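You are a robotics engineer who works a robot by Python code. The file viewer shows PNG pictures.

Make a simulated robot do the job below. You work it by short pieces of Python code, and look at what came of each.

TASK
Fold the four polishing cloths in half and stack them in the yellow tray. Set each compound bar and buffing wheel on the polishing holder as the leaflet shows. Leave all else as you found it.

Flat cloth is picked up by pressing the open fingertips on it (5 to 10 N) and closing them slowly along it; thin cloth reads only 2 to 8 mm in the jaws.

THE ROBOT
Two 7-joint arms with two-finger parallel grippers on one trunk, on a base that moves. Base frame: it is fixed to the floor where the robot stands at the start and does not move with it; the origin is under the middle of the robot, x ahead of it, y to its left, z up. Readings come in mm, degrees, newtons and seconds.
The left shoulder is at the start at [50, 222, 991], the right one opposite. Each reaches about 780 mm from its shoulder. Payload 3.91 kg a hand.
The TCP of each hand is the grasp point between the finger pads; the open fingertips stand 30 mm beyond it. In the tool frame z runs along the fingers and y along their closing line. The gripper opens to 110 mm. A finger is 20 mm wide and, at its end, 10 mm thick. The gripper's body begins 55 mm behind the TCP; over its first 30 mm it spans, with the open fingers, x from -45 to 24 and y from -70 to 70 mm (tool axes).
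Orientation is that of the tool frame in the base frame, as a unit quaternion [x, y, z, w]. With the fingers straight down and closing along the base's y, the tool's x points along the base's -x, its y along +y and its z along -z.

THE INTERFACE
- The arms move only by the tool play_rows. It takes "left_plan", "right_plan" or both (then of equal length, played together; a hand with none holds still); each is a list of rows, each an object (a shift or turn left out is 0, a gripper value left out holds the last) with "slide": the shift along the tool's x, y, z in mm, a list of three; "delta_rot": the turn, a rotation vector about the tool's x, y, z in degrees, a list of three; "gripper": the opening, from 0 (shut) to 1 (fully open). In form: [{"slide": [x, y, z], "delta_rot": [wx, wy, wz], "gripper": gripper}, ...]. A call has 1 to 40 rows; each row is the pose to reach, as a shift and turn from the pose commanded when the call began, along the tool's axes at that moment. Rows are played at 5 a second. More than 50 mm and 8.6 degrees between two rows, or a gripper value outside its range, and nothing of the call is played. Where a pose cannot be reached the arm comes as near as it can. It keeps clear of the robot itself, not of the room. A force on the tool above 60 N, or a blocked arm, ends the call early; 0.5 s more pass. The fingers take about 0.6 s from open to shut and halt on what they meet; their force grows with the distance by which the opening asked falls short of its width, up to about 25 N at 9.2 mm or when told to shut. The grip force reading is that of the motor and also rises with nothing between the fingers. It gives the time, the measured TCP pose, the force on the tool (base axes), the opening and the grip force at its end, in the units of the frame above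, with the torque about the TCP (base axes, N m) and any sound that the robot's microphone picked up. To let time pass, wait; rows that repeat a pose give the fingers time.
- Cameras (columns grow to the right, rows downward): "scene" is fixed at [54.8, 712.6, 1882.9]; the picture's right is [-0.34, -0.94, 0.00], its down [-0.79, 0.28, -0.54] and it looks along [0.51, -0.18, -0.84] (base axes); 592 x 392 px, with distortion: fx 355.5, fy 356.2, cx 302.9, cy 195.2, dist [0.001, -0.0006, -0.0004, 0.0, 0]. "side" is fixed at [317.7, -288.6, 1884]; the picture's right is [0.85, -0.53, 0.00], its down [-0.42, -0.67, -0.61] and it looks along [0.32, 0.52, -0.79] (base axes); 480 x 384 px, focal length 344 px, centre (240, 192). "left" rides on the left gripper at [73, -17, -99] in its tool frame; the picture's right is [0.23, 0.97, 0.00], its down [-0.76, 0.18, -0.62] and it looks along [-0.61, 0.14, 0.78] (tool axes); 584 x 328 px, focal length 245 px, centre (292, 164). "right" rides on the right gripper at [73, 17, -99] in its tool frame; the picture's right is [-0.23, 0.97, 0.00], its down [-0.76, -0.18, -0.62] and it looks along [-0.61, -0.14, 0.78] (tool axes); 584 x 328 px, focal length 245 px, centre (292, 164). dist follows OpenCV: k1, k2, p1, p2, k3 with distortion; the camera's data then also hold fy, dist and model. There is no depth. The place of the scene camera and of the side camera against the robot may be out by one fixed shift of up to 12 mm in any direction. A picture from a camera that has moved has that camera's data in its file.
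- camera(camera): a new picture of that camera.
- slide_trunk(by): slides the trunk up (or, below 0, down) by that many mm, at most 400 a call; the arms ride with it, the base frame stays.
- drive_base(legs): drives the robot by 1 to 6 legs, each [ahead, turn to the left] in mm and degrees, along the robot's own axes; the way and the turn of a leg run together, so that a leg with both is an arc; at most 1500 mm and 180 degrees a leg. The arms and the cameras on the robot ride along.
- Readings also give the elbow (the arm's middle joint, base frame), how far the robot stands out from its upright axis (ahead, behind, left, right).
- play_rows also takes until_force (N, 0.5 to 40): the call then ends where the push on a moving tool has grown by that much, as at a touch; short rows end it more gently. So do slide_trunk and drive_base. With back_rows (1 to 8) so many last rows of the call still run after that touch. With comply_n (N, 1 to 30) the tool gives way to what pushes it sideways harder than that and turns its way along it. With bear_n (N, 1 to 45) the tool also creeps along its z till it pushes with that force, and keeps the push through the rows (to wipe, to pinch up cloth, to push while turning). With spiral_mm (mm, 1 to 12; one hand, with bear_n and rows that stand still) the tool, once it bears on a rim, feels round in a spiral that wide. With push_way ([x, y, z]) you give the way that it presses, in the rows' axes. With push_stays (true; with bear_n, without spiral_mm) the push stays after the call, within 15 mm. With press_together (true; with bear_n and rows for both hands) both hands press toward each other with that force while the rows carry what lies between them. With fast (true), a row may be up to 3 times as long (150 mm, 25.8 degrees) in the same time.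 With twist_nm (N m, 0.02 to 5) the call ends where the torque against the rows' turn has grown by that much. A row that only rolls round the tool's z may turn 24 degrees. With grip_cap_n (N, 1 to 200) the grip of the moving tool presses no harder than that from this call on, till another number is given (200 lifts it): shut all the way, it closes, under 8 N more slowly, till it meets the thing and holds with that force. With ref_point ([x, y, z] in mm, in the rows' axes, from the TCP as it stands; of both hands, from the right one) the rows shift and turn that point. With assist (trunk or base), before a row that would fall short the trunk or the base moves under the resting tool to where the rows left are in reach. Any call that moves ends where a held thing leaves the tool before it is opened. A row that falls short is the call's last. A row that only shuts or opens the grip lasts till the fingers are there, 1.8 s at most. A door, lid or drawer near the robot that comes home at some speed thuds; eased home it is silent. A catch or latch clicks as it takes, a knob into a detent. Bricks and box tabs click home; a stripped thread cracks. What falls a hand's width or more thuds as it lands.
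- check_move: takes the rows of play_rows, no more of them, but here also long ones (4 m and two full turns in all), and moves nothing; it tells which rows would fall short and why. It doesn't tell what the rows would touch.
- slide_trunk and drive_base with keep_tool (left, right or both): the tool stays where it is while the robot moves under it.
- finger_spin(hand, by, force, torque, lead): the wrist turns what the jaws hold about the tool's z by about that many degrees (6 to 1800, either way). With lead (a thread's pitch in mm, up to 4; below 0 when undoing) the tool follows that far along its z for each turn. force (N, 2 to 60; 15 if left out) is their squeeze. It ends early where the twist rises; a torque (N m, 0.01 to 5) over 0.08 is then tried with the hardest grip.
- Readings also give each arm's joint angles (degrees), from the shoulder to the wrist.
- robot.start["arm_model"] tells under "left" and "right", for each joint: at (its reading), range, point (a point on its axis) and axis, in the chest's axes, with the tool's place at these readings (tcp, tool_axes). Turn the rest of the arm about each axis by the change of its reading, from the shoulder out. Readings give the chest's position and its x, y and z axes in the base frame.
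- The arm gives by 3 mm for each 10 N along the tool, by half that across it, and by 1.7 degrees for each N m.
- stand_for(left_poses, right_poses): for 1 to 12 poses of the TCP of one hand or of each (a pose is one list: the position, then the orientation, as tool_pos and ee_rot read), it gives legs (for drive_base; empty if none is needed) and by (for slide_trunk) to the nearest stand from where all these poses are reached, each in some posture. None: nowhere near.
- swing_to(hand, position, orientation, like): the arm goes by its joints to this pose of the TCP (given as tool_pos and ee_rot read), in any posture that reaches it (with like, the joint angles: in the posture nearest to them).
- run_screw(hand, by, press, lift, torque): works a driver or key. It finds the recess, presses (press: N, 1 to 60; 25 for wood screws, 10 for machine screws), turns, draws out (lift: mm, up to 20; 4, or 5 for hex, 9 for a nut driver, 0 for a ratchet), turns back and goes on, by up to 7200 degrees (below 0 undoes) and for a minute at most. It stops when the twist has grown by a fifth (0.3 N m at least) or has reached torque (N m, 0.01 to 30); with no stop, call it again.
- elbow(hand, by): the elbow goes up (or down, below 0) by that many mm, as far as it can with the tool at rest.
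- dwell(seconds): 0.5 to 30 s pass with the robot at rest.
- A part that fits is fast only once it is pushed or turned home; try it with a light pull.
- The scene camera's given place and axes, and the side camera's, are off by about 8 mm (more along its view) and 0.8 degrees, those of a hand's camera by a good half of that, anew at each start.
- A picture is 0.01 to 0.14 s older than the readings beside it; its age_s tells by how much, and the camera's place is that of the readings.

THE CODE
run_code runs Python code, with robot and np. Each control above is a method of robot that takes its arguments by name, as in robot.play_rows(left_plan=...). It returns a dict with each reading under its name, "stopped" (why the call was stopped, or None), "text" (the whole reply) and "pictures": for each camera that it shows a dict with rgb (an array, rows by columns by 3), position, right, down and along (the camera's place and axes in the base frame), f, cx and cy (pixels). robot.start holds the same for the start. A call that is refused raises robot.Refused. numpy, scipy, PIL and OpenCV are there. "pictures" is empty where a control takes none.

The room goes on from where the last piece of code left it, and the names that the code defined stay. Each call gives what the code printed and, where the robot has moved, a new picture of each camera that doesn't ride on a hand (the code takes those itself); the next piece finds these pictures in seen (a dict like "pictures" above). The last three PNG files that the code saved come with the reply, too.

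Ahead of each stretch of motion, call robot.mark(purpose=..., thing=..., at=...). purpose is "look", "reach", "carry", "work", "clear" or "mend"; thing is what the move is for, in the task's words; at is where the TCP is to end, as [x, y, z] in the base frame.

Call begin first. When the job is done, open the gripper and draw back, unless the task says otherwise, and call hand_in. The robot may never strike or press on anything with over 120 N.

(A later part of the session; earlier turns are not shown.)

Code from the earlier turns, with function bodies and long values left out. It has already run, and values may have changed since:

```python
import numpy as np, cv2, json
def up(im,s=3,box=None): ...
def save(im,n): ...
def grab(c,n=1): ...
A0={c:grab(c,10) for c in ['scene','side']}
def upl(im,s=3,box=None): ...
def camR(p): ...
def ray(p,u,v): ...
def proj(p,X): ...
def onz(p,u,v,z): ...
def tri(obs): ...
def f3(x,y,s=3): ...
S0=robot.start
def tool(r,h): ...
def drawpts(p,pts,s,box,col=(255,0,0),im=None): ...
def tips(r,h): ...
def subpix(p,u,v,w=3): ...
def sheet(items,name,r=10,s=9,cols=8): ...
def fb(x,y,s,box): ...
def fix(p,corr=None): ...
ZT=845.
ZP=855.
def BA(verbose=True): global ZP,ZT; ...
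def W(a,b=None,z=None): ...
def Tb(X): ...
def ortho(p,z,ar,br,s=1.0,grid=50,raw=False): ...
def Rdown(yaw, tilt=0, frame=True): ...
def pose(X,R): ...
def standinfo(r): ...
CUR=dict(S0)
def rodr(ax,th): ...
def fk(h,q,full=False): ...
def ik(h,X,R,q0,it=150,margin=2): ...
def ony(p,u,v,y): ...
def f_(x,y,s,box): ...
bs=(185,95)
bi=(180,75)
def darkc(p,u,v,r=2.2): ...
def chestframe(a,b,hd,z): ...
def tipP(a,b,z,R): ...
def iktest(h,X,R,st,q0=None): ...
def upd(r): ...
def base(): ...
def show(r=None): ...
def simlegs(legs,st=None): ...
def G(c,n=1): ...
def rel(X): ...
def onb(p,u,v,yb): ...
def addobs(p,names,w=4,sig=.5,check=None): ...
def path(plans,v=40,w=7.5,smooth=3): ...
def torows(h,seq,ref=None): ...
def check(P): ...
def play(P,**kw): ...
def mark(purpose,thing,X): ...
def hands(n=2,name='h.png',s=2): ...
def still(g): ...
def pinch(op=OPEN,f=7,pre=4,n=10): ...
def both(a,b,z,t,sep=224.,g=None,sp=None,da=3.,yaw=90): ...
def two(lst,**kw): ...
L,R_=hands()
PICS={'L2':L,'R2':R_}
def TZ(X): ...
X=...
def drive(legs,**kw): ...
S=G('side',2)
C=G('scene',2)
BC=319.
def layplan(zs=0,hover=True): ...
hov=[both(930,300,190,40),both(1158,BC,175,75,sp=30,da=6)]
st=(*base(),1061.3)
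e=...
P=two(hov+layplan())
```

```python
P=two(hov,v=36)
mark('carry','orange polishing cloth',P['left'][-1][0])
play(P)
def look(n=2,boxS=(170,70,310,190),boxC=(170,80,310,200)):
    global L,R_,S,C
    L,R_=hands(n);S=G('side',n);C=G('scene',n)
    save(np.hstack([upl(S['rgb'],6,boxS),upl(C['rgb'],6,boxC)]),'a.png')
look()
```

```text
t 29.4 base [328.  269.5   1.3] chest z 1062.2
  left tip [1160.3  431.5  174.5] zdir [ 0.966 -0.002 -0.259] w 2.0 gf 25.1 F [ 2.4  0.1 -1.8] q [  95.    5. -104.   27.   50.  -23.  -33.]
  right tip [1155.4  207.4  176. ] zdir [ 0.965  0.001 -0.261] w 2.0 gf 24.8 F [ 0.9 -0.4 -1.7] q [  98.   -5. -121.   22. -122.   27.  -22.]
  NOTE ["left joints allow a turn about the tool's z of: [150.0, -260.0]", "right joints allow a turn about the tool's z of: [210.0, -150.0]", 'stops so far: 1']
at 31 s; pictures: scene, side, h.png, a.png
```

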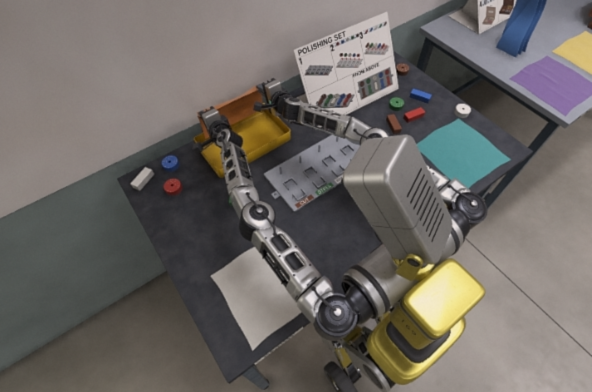

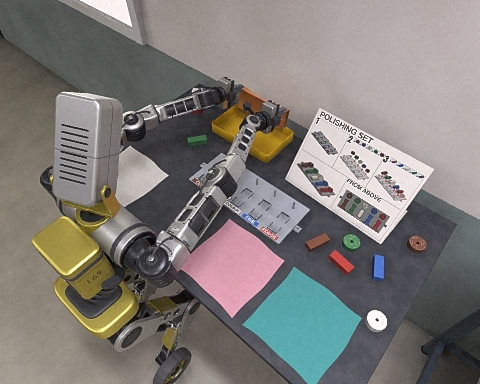

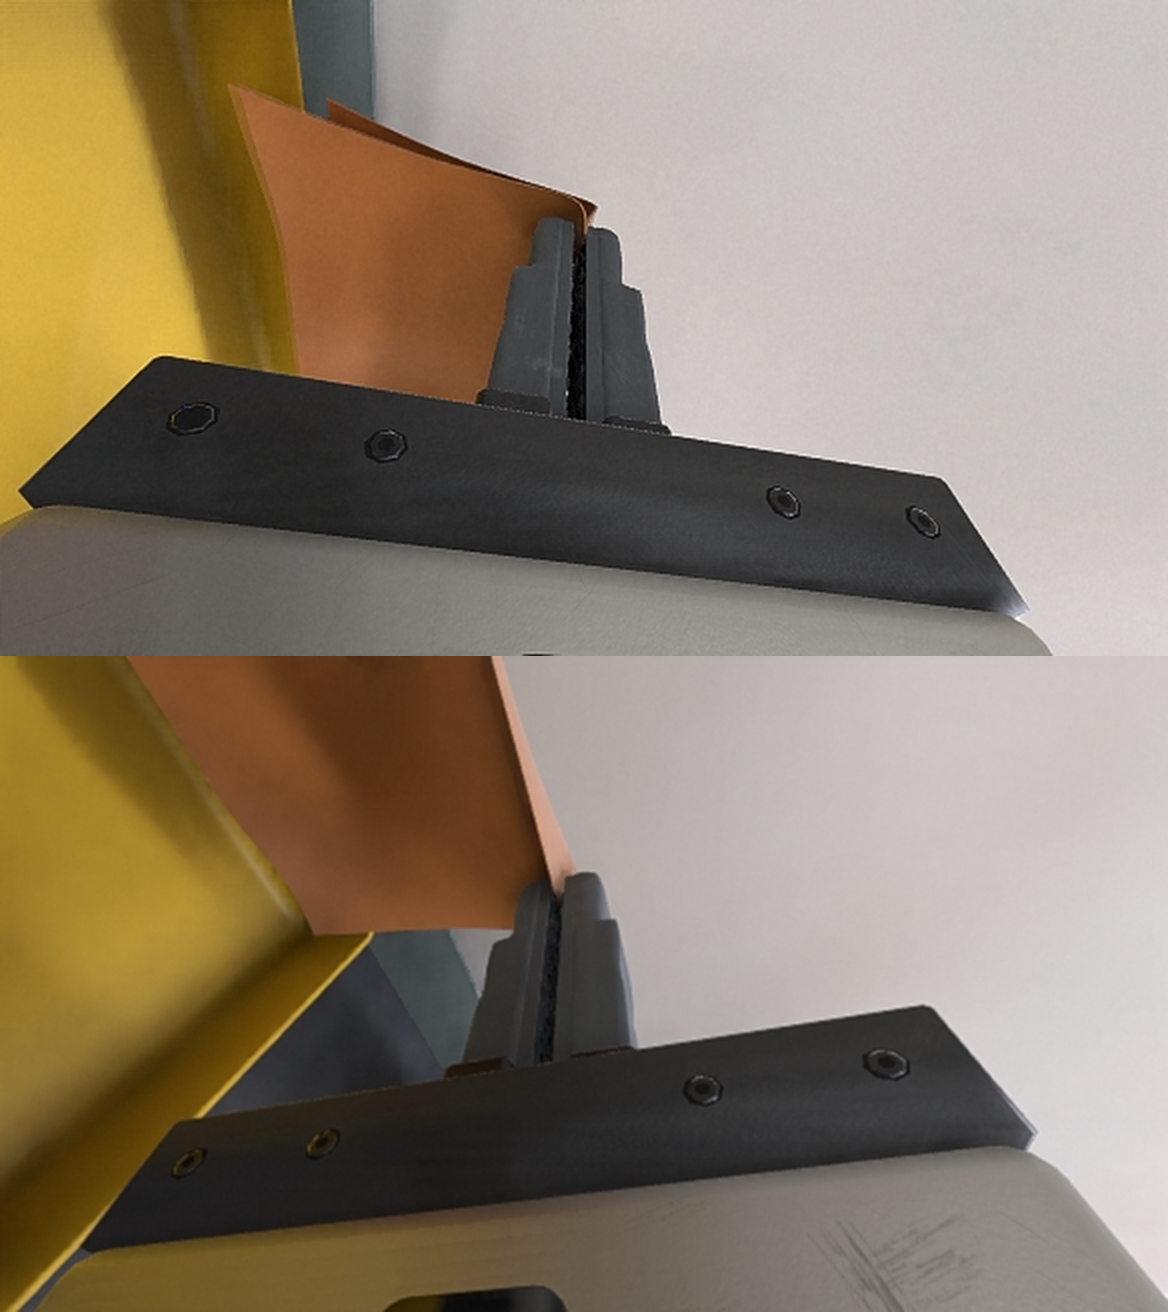

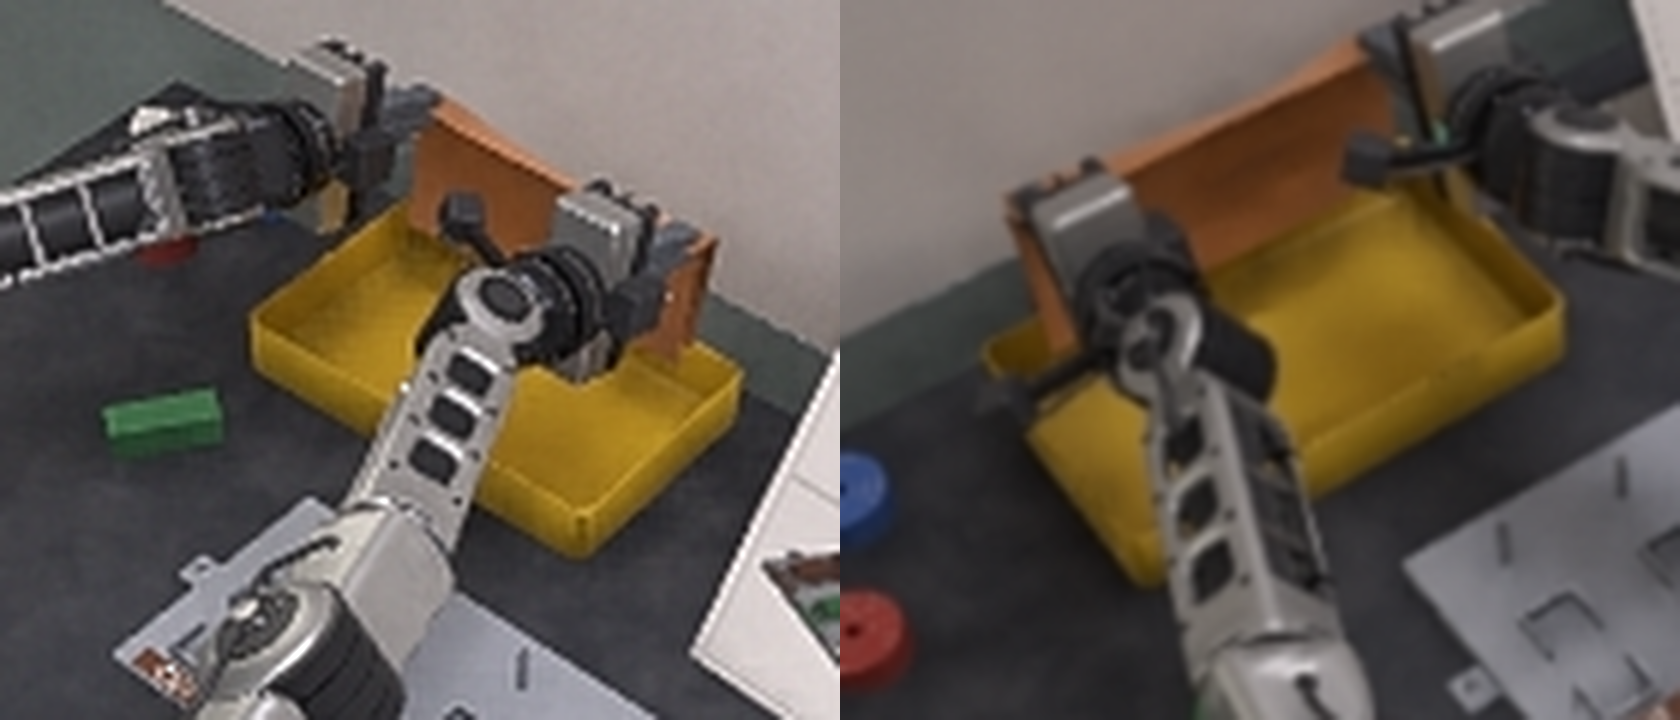

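```python
def onbb(p,u,v,b):
    o,d=ray(fix(p),u,v);o=Tb(o);d=Tb(d);X=o+d*(b-o[1])/d[1];X[2]-=ZT;return X
L,R_=hands(2)
for b in (444,448,452): print(b,'near',onbb(L,*f3(230,85,2),b),'far',onbb(L,*f3(328,100,2),b),'top',onbb(L,*f3(597,205,2),b))
X,e=tri([(fix(C),*fb(1052-840,352,6,(170,80))),(fix(S),*fb(411,226,6,(170,70))),(fix(L),*f3(230,85,2))]);print('near left',TZ(X),e)
X,e=tri([(fix(S),*fb(676,362,6,(170,70))),(fix(R_),*f3(314,935-656,2))]);print('near right',TZ(X),e)
p=PICS['L2']
for b in (400,404): print('before',onbb(p,*f3(535,86,2),b),onbb(p,*f3(560,99,2),b))
save(upl(L['rgb'],6,(100,20,320,160)),'a.png')
```

```text
444 near [1165.7  444.    56.7] far [1179.1  444.    80.5] top [1168.1  444.   177.1]
448 near [1156.7  448.    66.1] far [1169.3  448.    88.2] top [1158.9  448.   178.4]
452 near [1147.7  452.    75.5] far [1159.4  452.    96. ] top [1149.8  452.   179.7]
near left [1158.3  446.8   59.6] [1.5, 2.1, 3.4]
near right [1154.7  201.3   70.2] [0.3, 0.3]
before [640.  400.   42.8] [650.7 400.   57.5]
before [637.8 404.   60.2] [647.7 404.   73.9]
at 31 s; pictures: h.png, a.png
```

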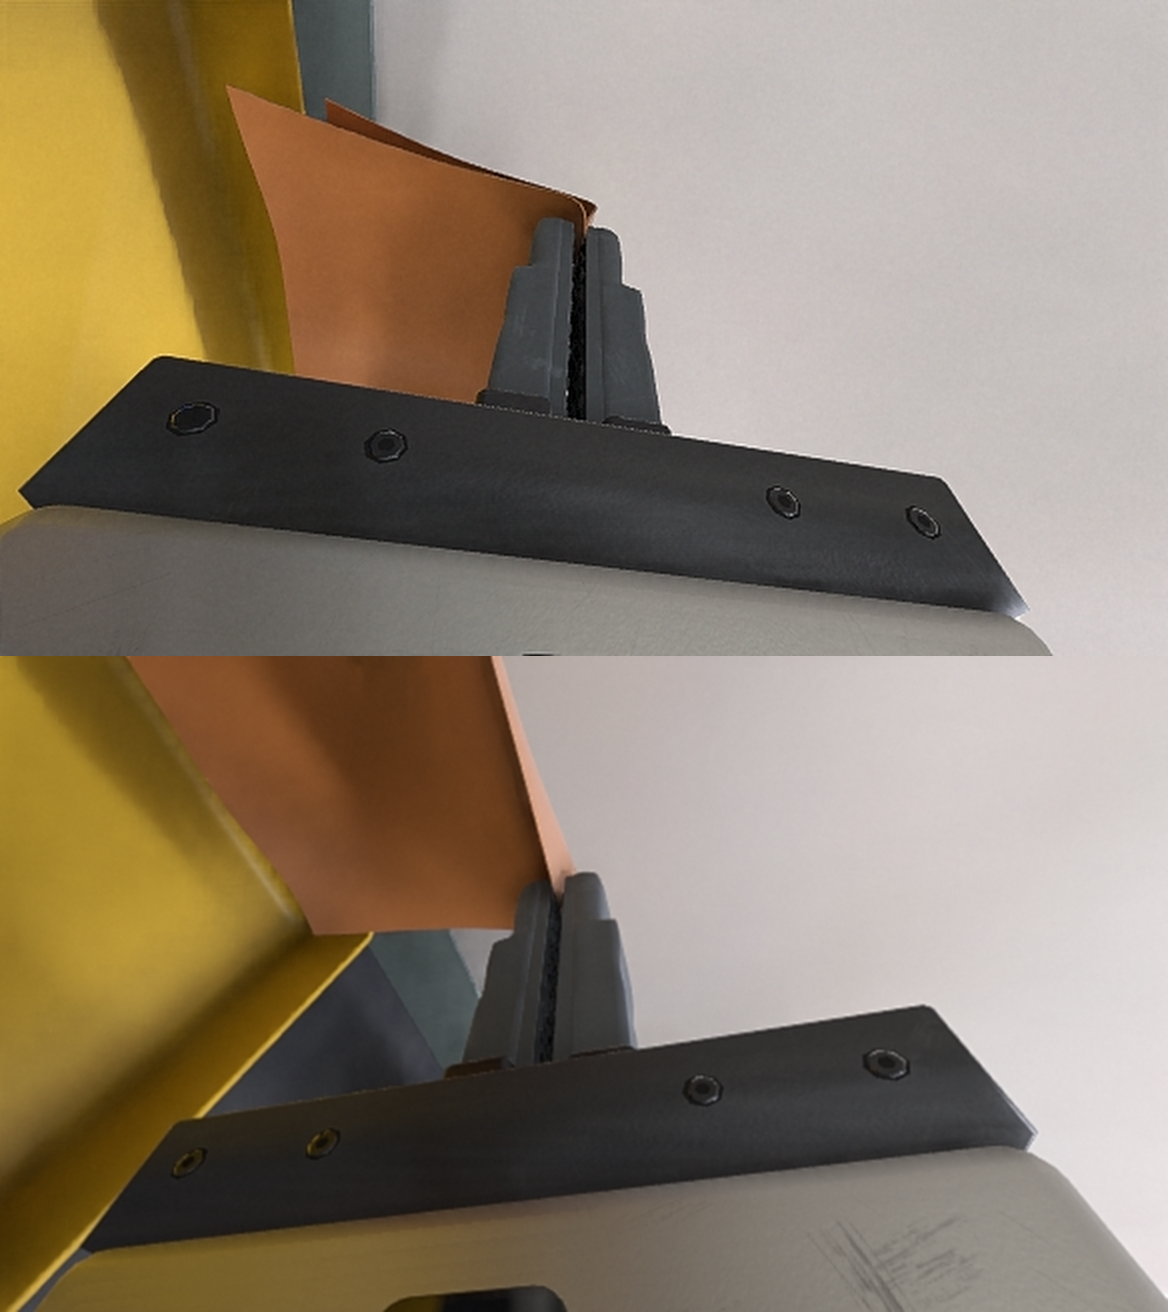

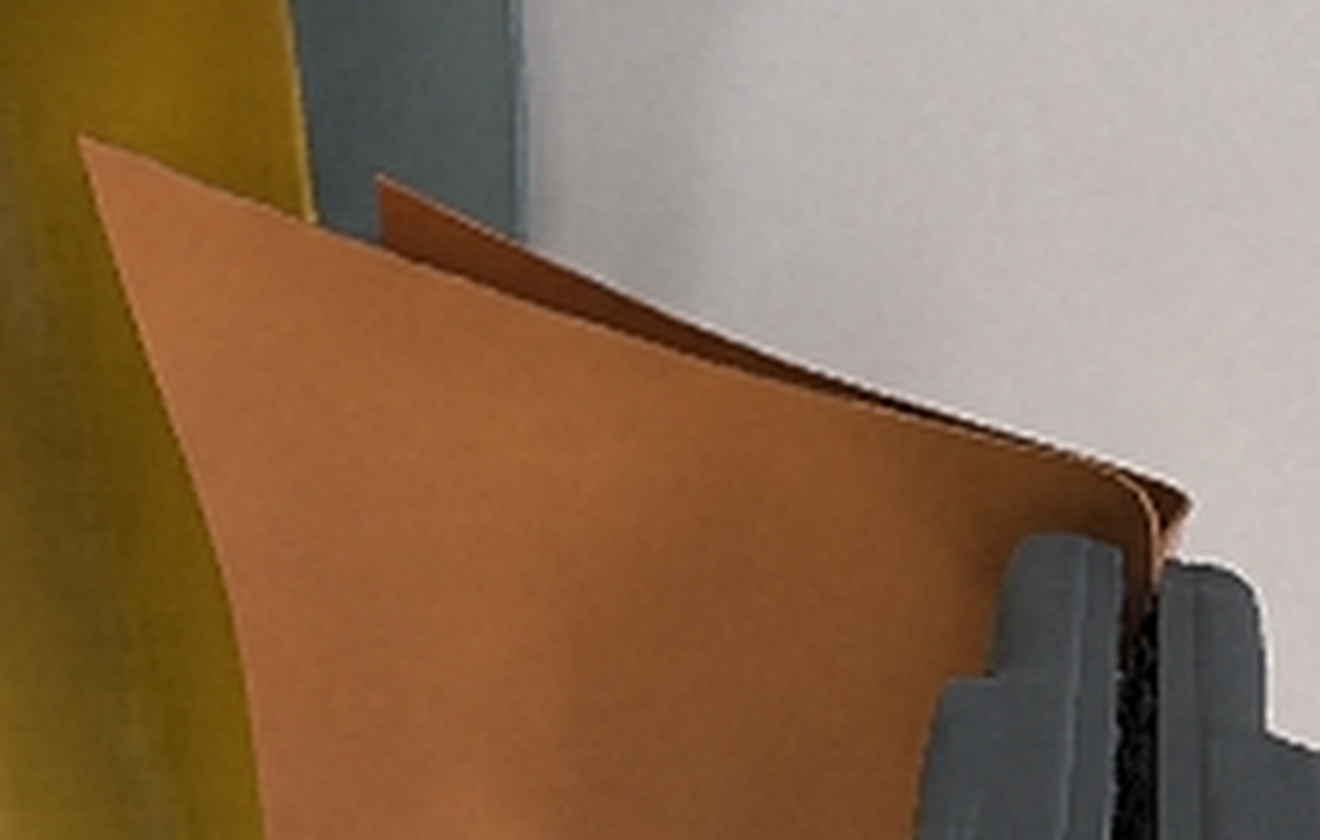

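```python
def layplan(zs=0):
    return [both(1158,BC,119+zs,75,sp=25,da=5),both(1135,BC,96+zs,59,sp=18,da=5),both(1108,BC,70+zs*.9,47,sp=18,da=5),both(1082,BC,45+zs*.8,38,sp=18,da=5),both(1060,BC,26+zs*.7,31,sp=15,da=4)]
P=two(layplan(),w=6,smooth=2)
mark('carry','orange polishing cloth',P['left'][-1][0])
play(P)
look()
```

```text
t 33.8 base [328.  269.5   1.3] chest z 1062.2
  left tip [1062.3  430.1   26.2] zdir [ 0.517  0.002 -0.856] w 2.0 gf 25.6 F [ 0.5 -2.  -1.9] q [ 90.   5. -91.  26.  79. -61. -67.]
  right tip [1058.   207.7   25. ] zdir [ 0.519  0.005 -0.855] w 2.0 gf 25.5 F [-0.6 -0.6  0.2] q [  92.   -4. -104.   21.  -91.   60.  -59.]
  NOTE ["left joints allow a turn about the tool's z of: [100.0, -240.0]", "right joints allow a turn about the tool's z of: [230.0, -110.0]", 'stops so far: 1']
at 34 s; pictures: scene, side, h.png, a.png
```

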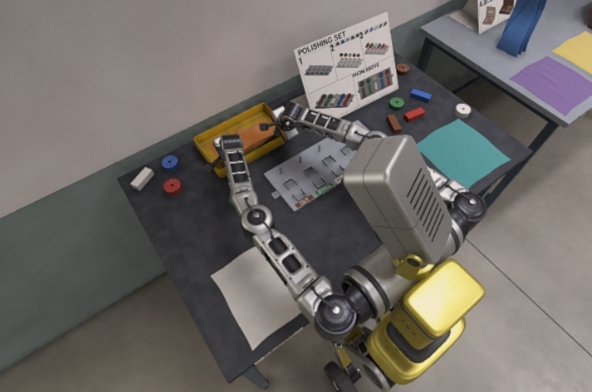

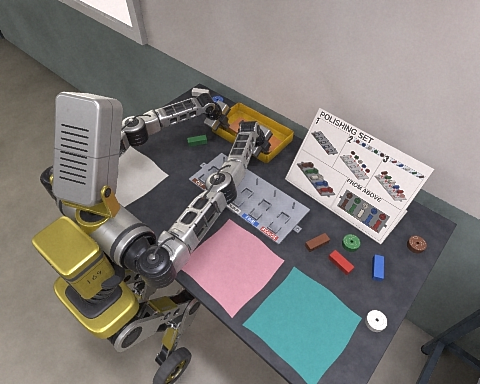

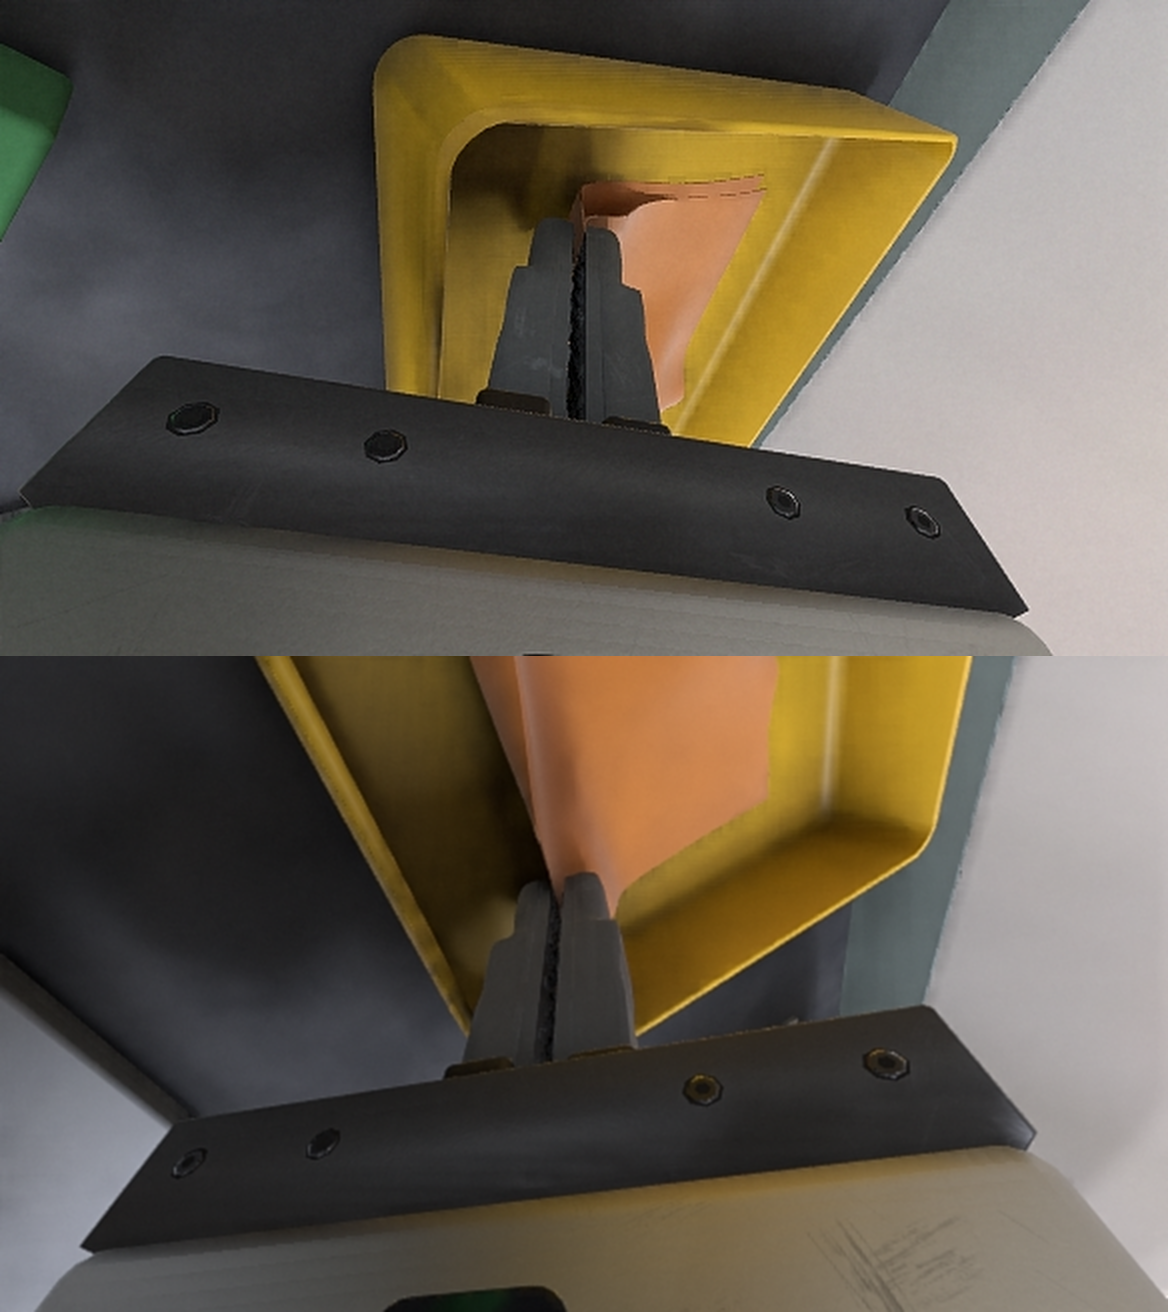

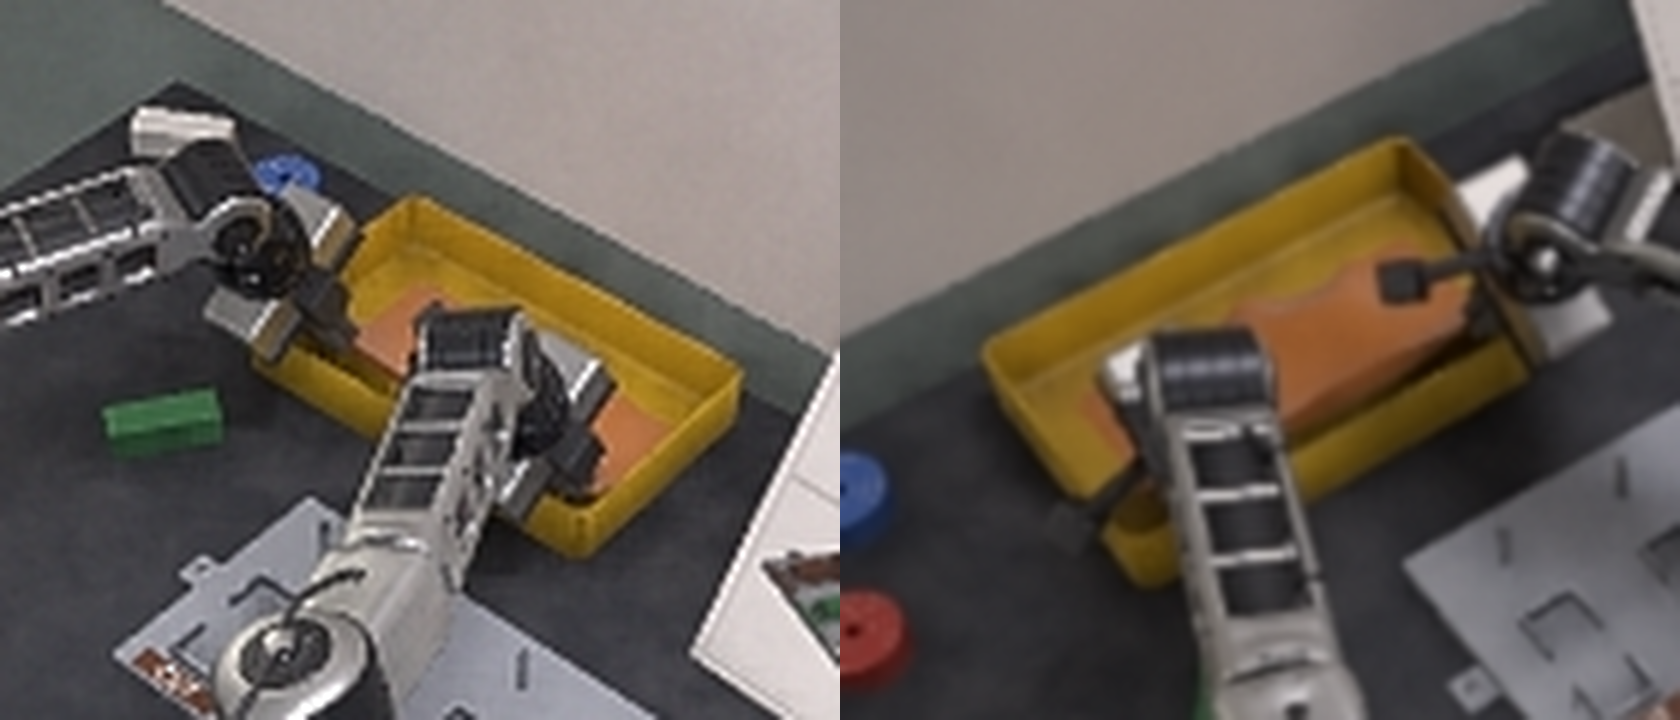

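```python
def trayview(ps,z=6,name='a.png',s=2):
    ims=[ortho(p,ZT+z,(990,1230),(150,500),s,grid=20) for p in ps]
    if len(ims)%2: ims.append(np.zeros_like(ims[0]))
    save(np.vstack([np.hstack(ims[i:i+2]) for i in range(0,len(ims),2)]),name)
trayview([L,R_,S,C])
save(np.vstack([upl(L['rgb'],6,(220,60,420,220))]),'b.png')
```

```text
at 34 s; pictures: a.png, b.png
```

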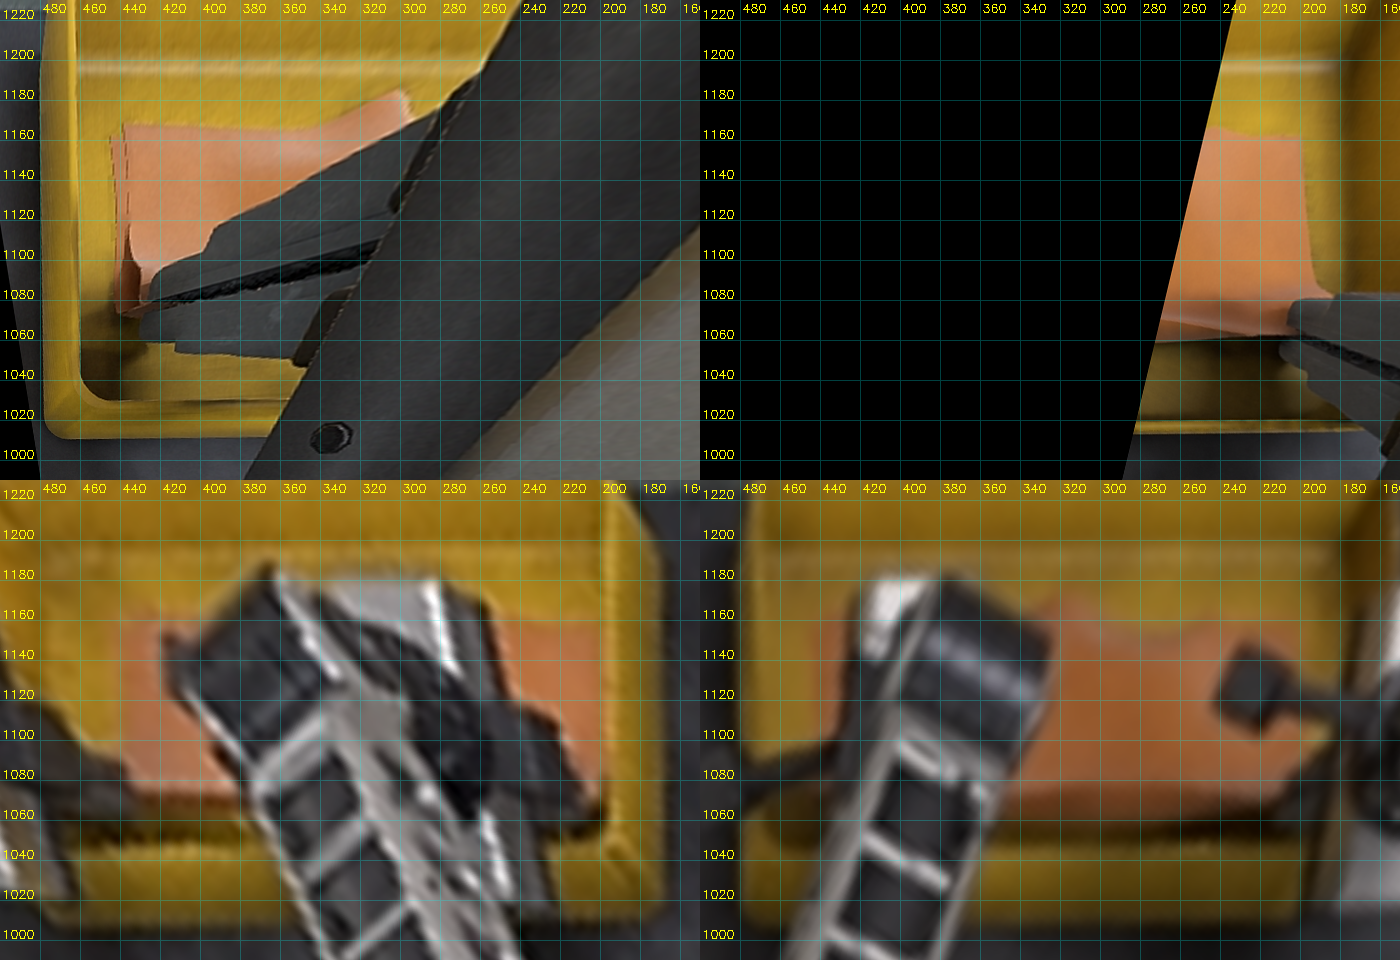

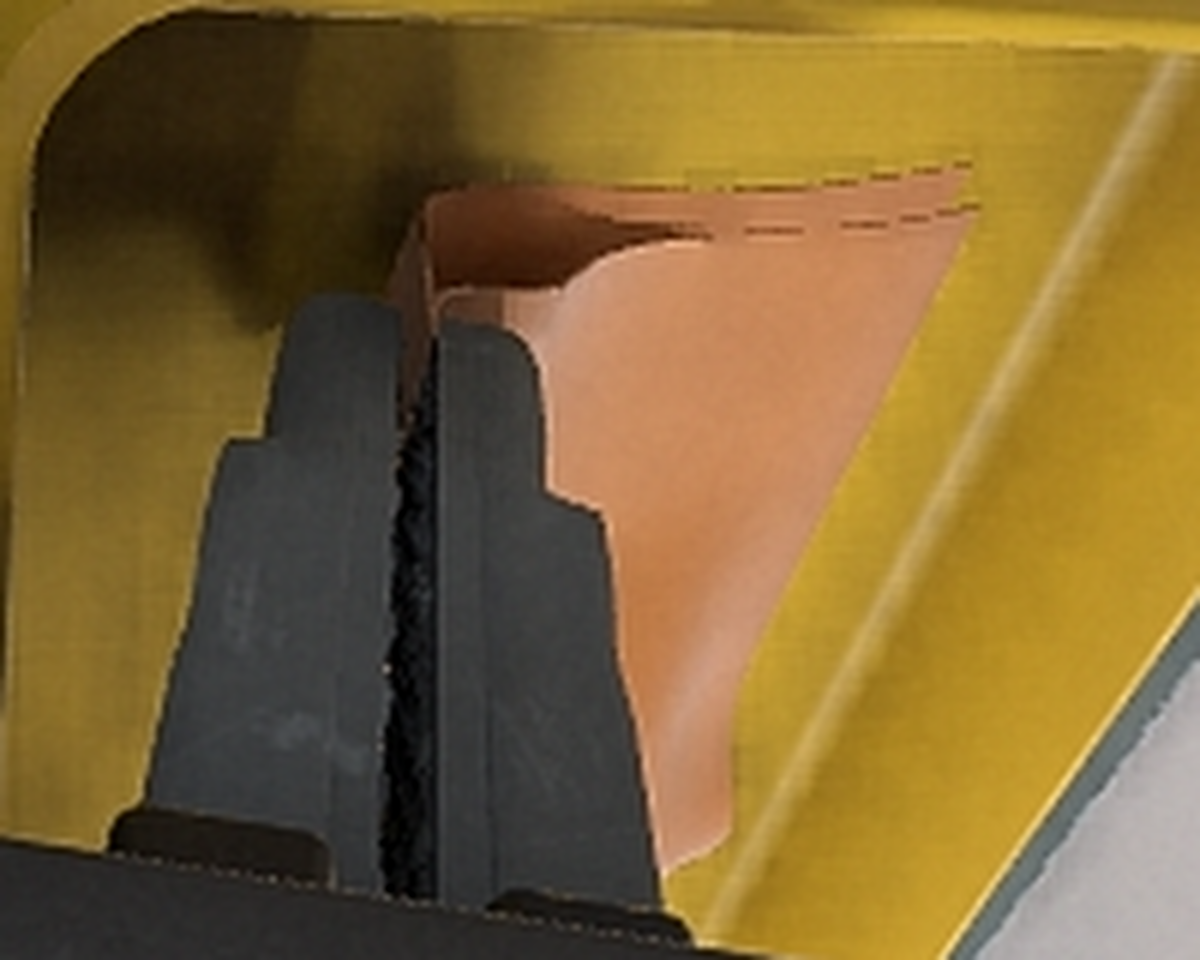

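```python
C=G('scene',12);L=G('left',8);R_=G('right',6)
def hueim(im):
    f=im.astype(float)+1;x=f[...,2]/f[...,0];return np.repeat((np.clip(x/.5,0,1)*255).astype(np.uint8)[...,None],3,2)
save(np.hstack([upl(C['rgb'],14,(222,108,280,150)),upl(hueim(C['rgb']),14,(222,108,280,150))]),'a.png')
save(np.hstack([upl(L['rgb'],10,(310,140,370,215)),upl(R_['rgb'],10,(340,0,400,75))]),'b.png')
```

```text
at 34 s; pictures: a.png, b.png
```

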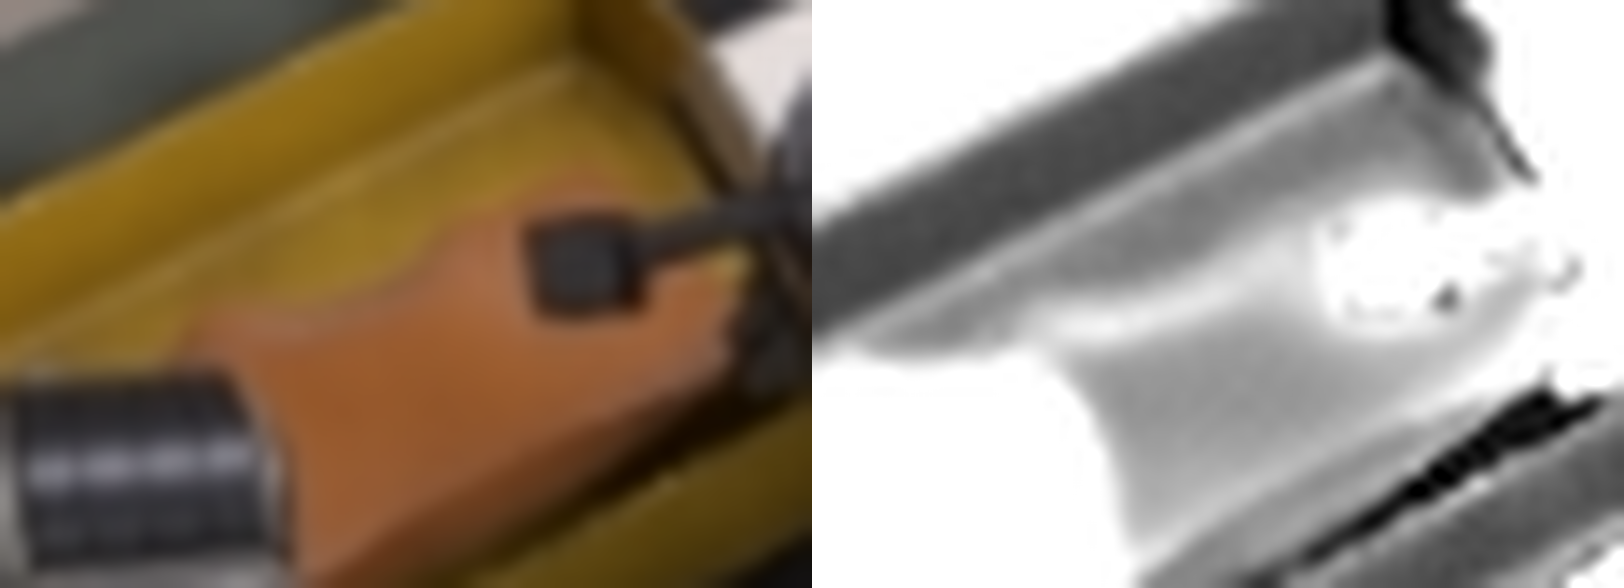

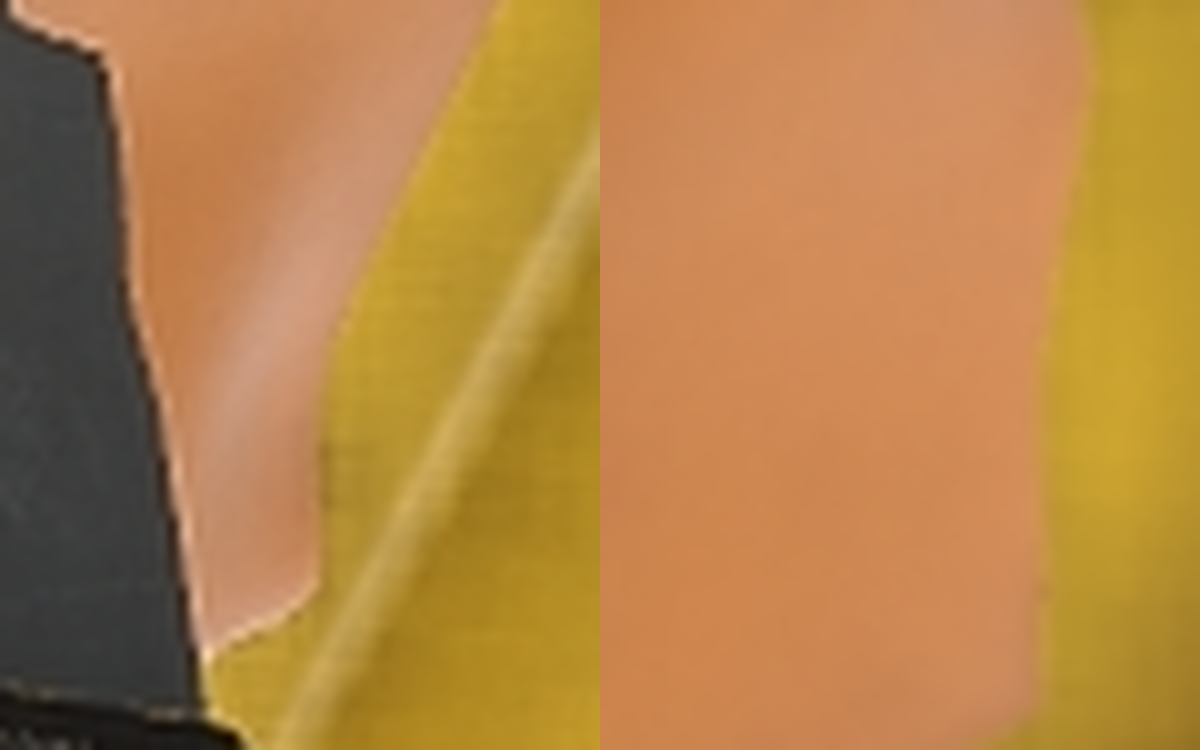

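```python
P=two([both(1054,BC,30,29,sp=6,da=4),both(1055,BC,32,29,g=14,sp=1.2,da=4),both(1038,BC,68,27,g=16,sp=18,da=4),both(960,BC,120,18,g=40,sp=32,da=3)],smooth=1)
print([ (round(TZ(X+30*R[:,2])[0]),round(TZ(X+30*R[:,2])[2]),round(g)) for X,R,g in P['left']])
mark('clear','orange polishing cloth',P['left'][-1][0])
play(P)
look(3)
trayview([L,R_,S,C],name='b.png')
```

```text
[(1060, 28, 0), (1056, 30, 1), (1057, 31, 8), (1056, 34, 13), (1049, 48, 15), (1042, 63, 16), (1024, 79, 21), (999, 95, 29), (974, 112, 36), (961, 120, 40)]
t 36.4 base [328.  269.5   1.3] chest z 1061.4
  left tip [961.9 431.4 120.7] zdir [ 0.309 -0.005 -0.951] w 39.6 gf 0.0 F [-0.8  0.6 -1.2] q [104.  19. -92.  55.  89. -84. -55.]
  right tip [958.3 206.8 120.1] zdir [ 0.307 -0.004 -0.952] w 40.3 gf 0.2 F [ 0.6 -1.9  0.2] q [ 107.    9. -100.   52.  -84.   82.  -47.]
  NOTE ["left joints allow a turn about the tool's z of: [110.0, -220.0]", "right joints allow a turn about the tool's z of: [220.0, -120.0]", 'stops so far: 1']
at 36 s; pictures: scene, side, h.png, a.png, b.png
```

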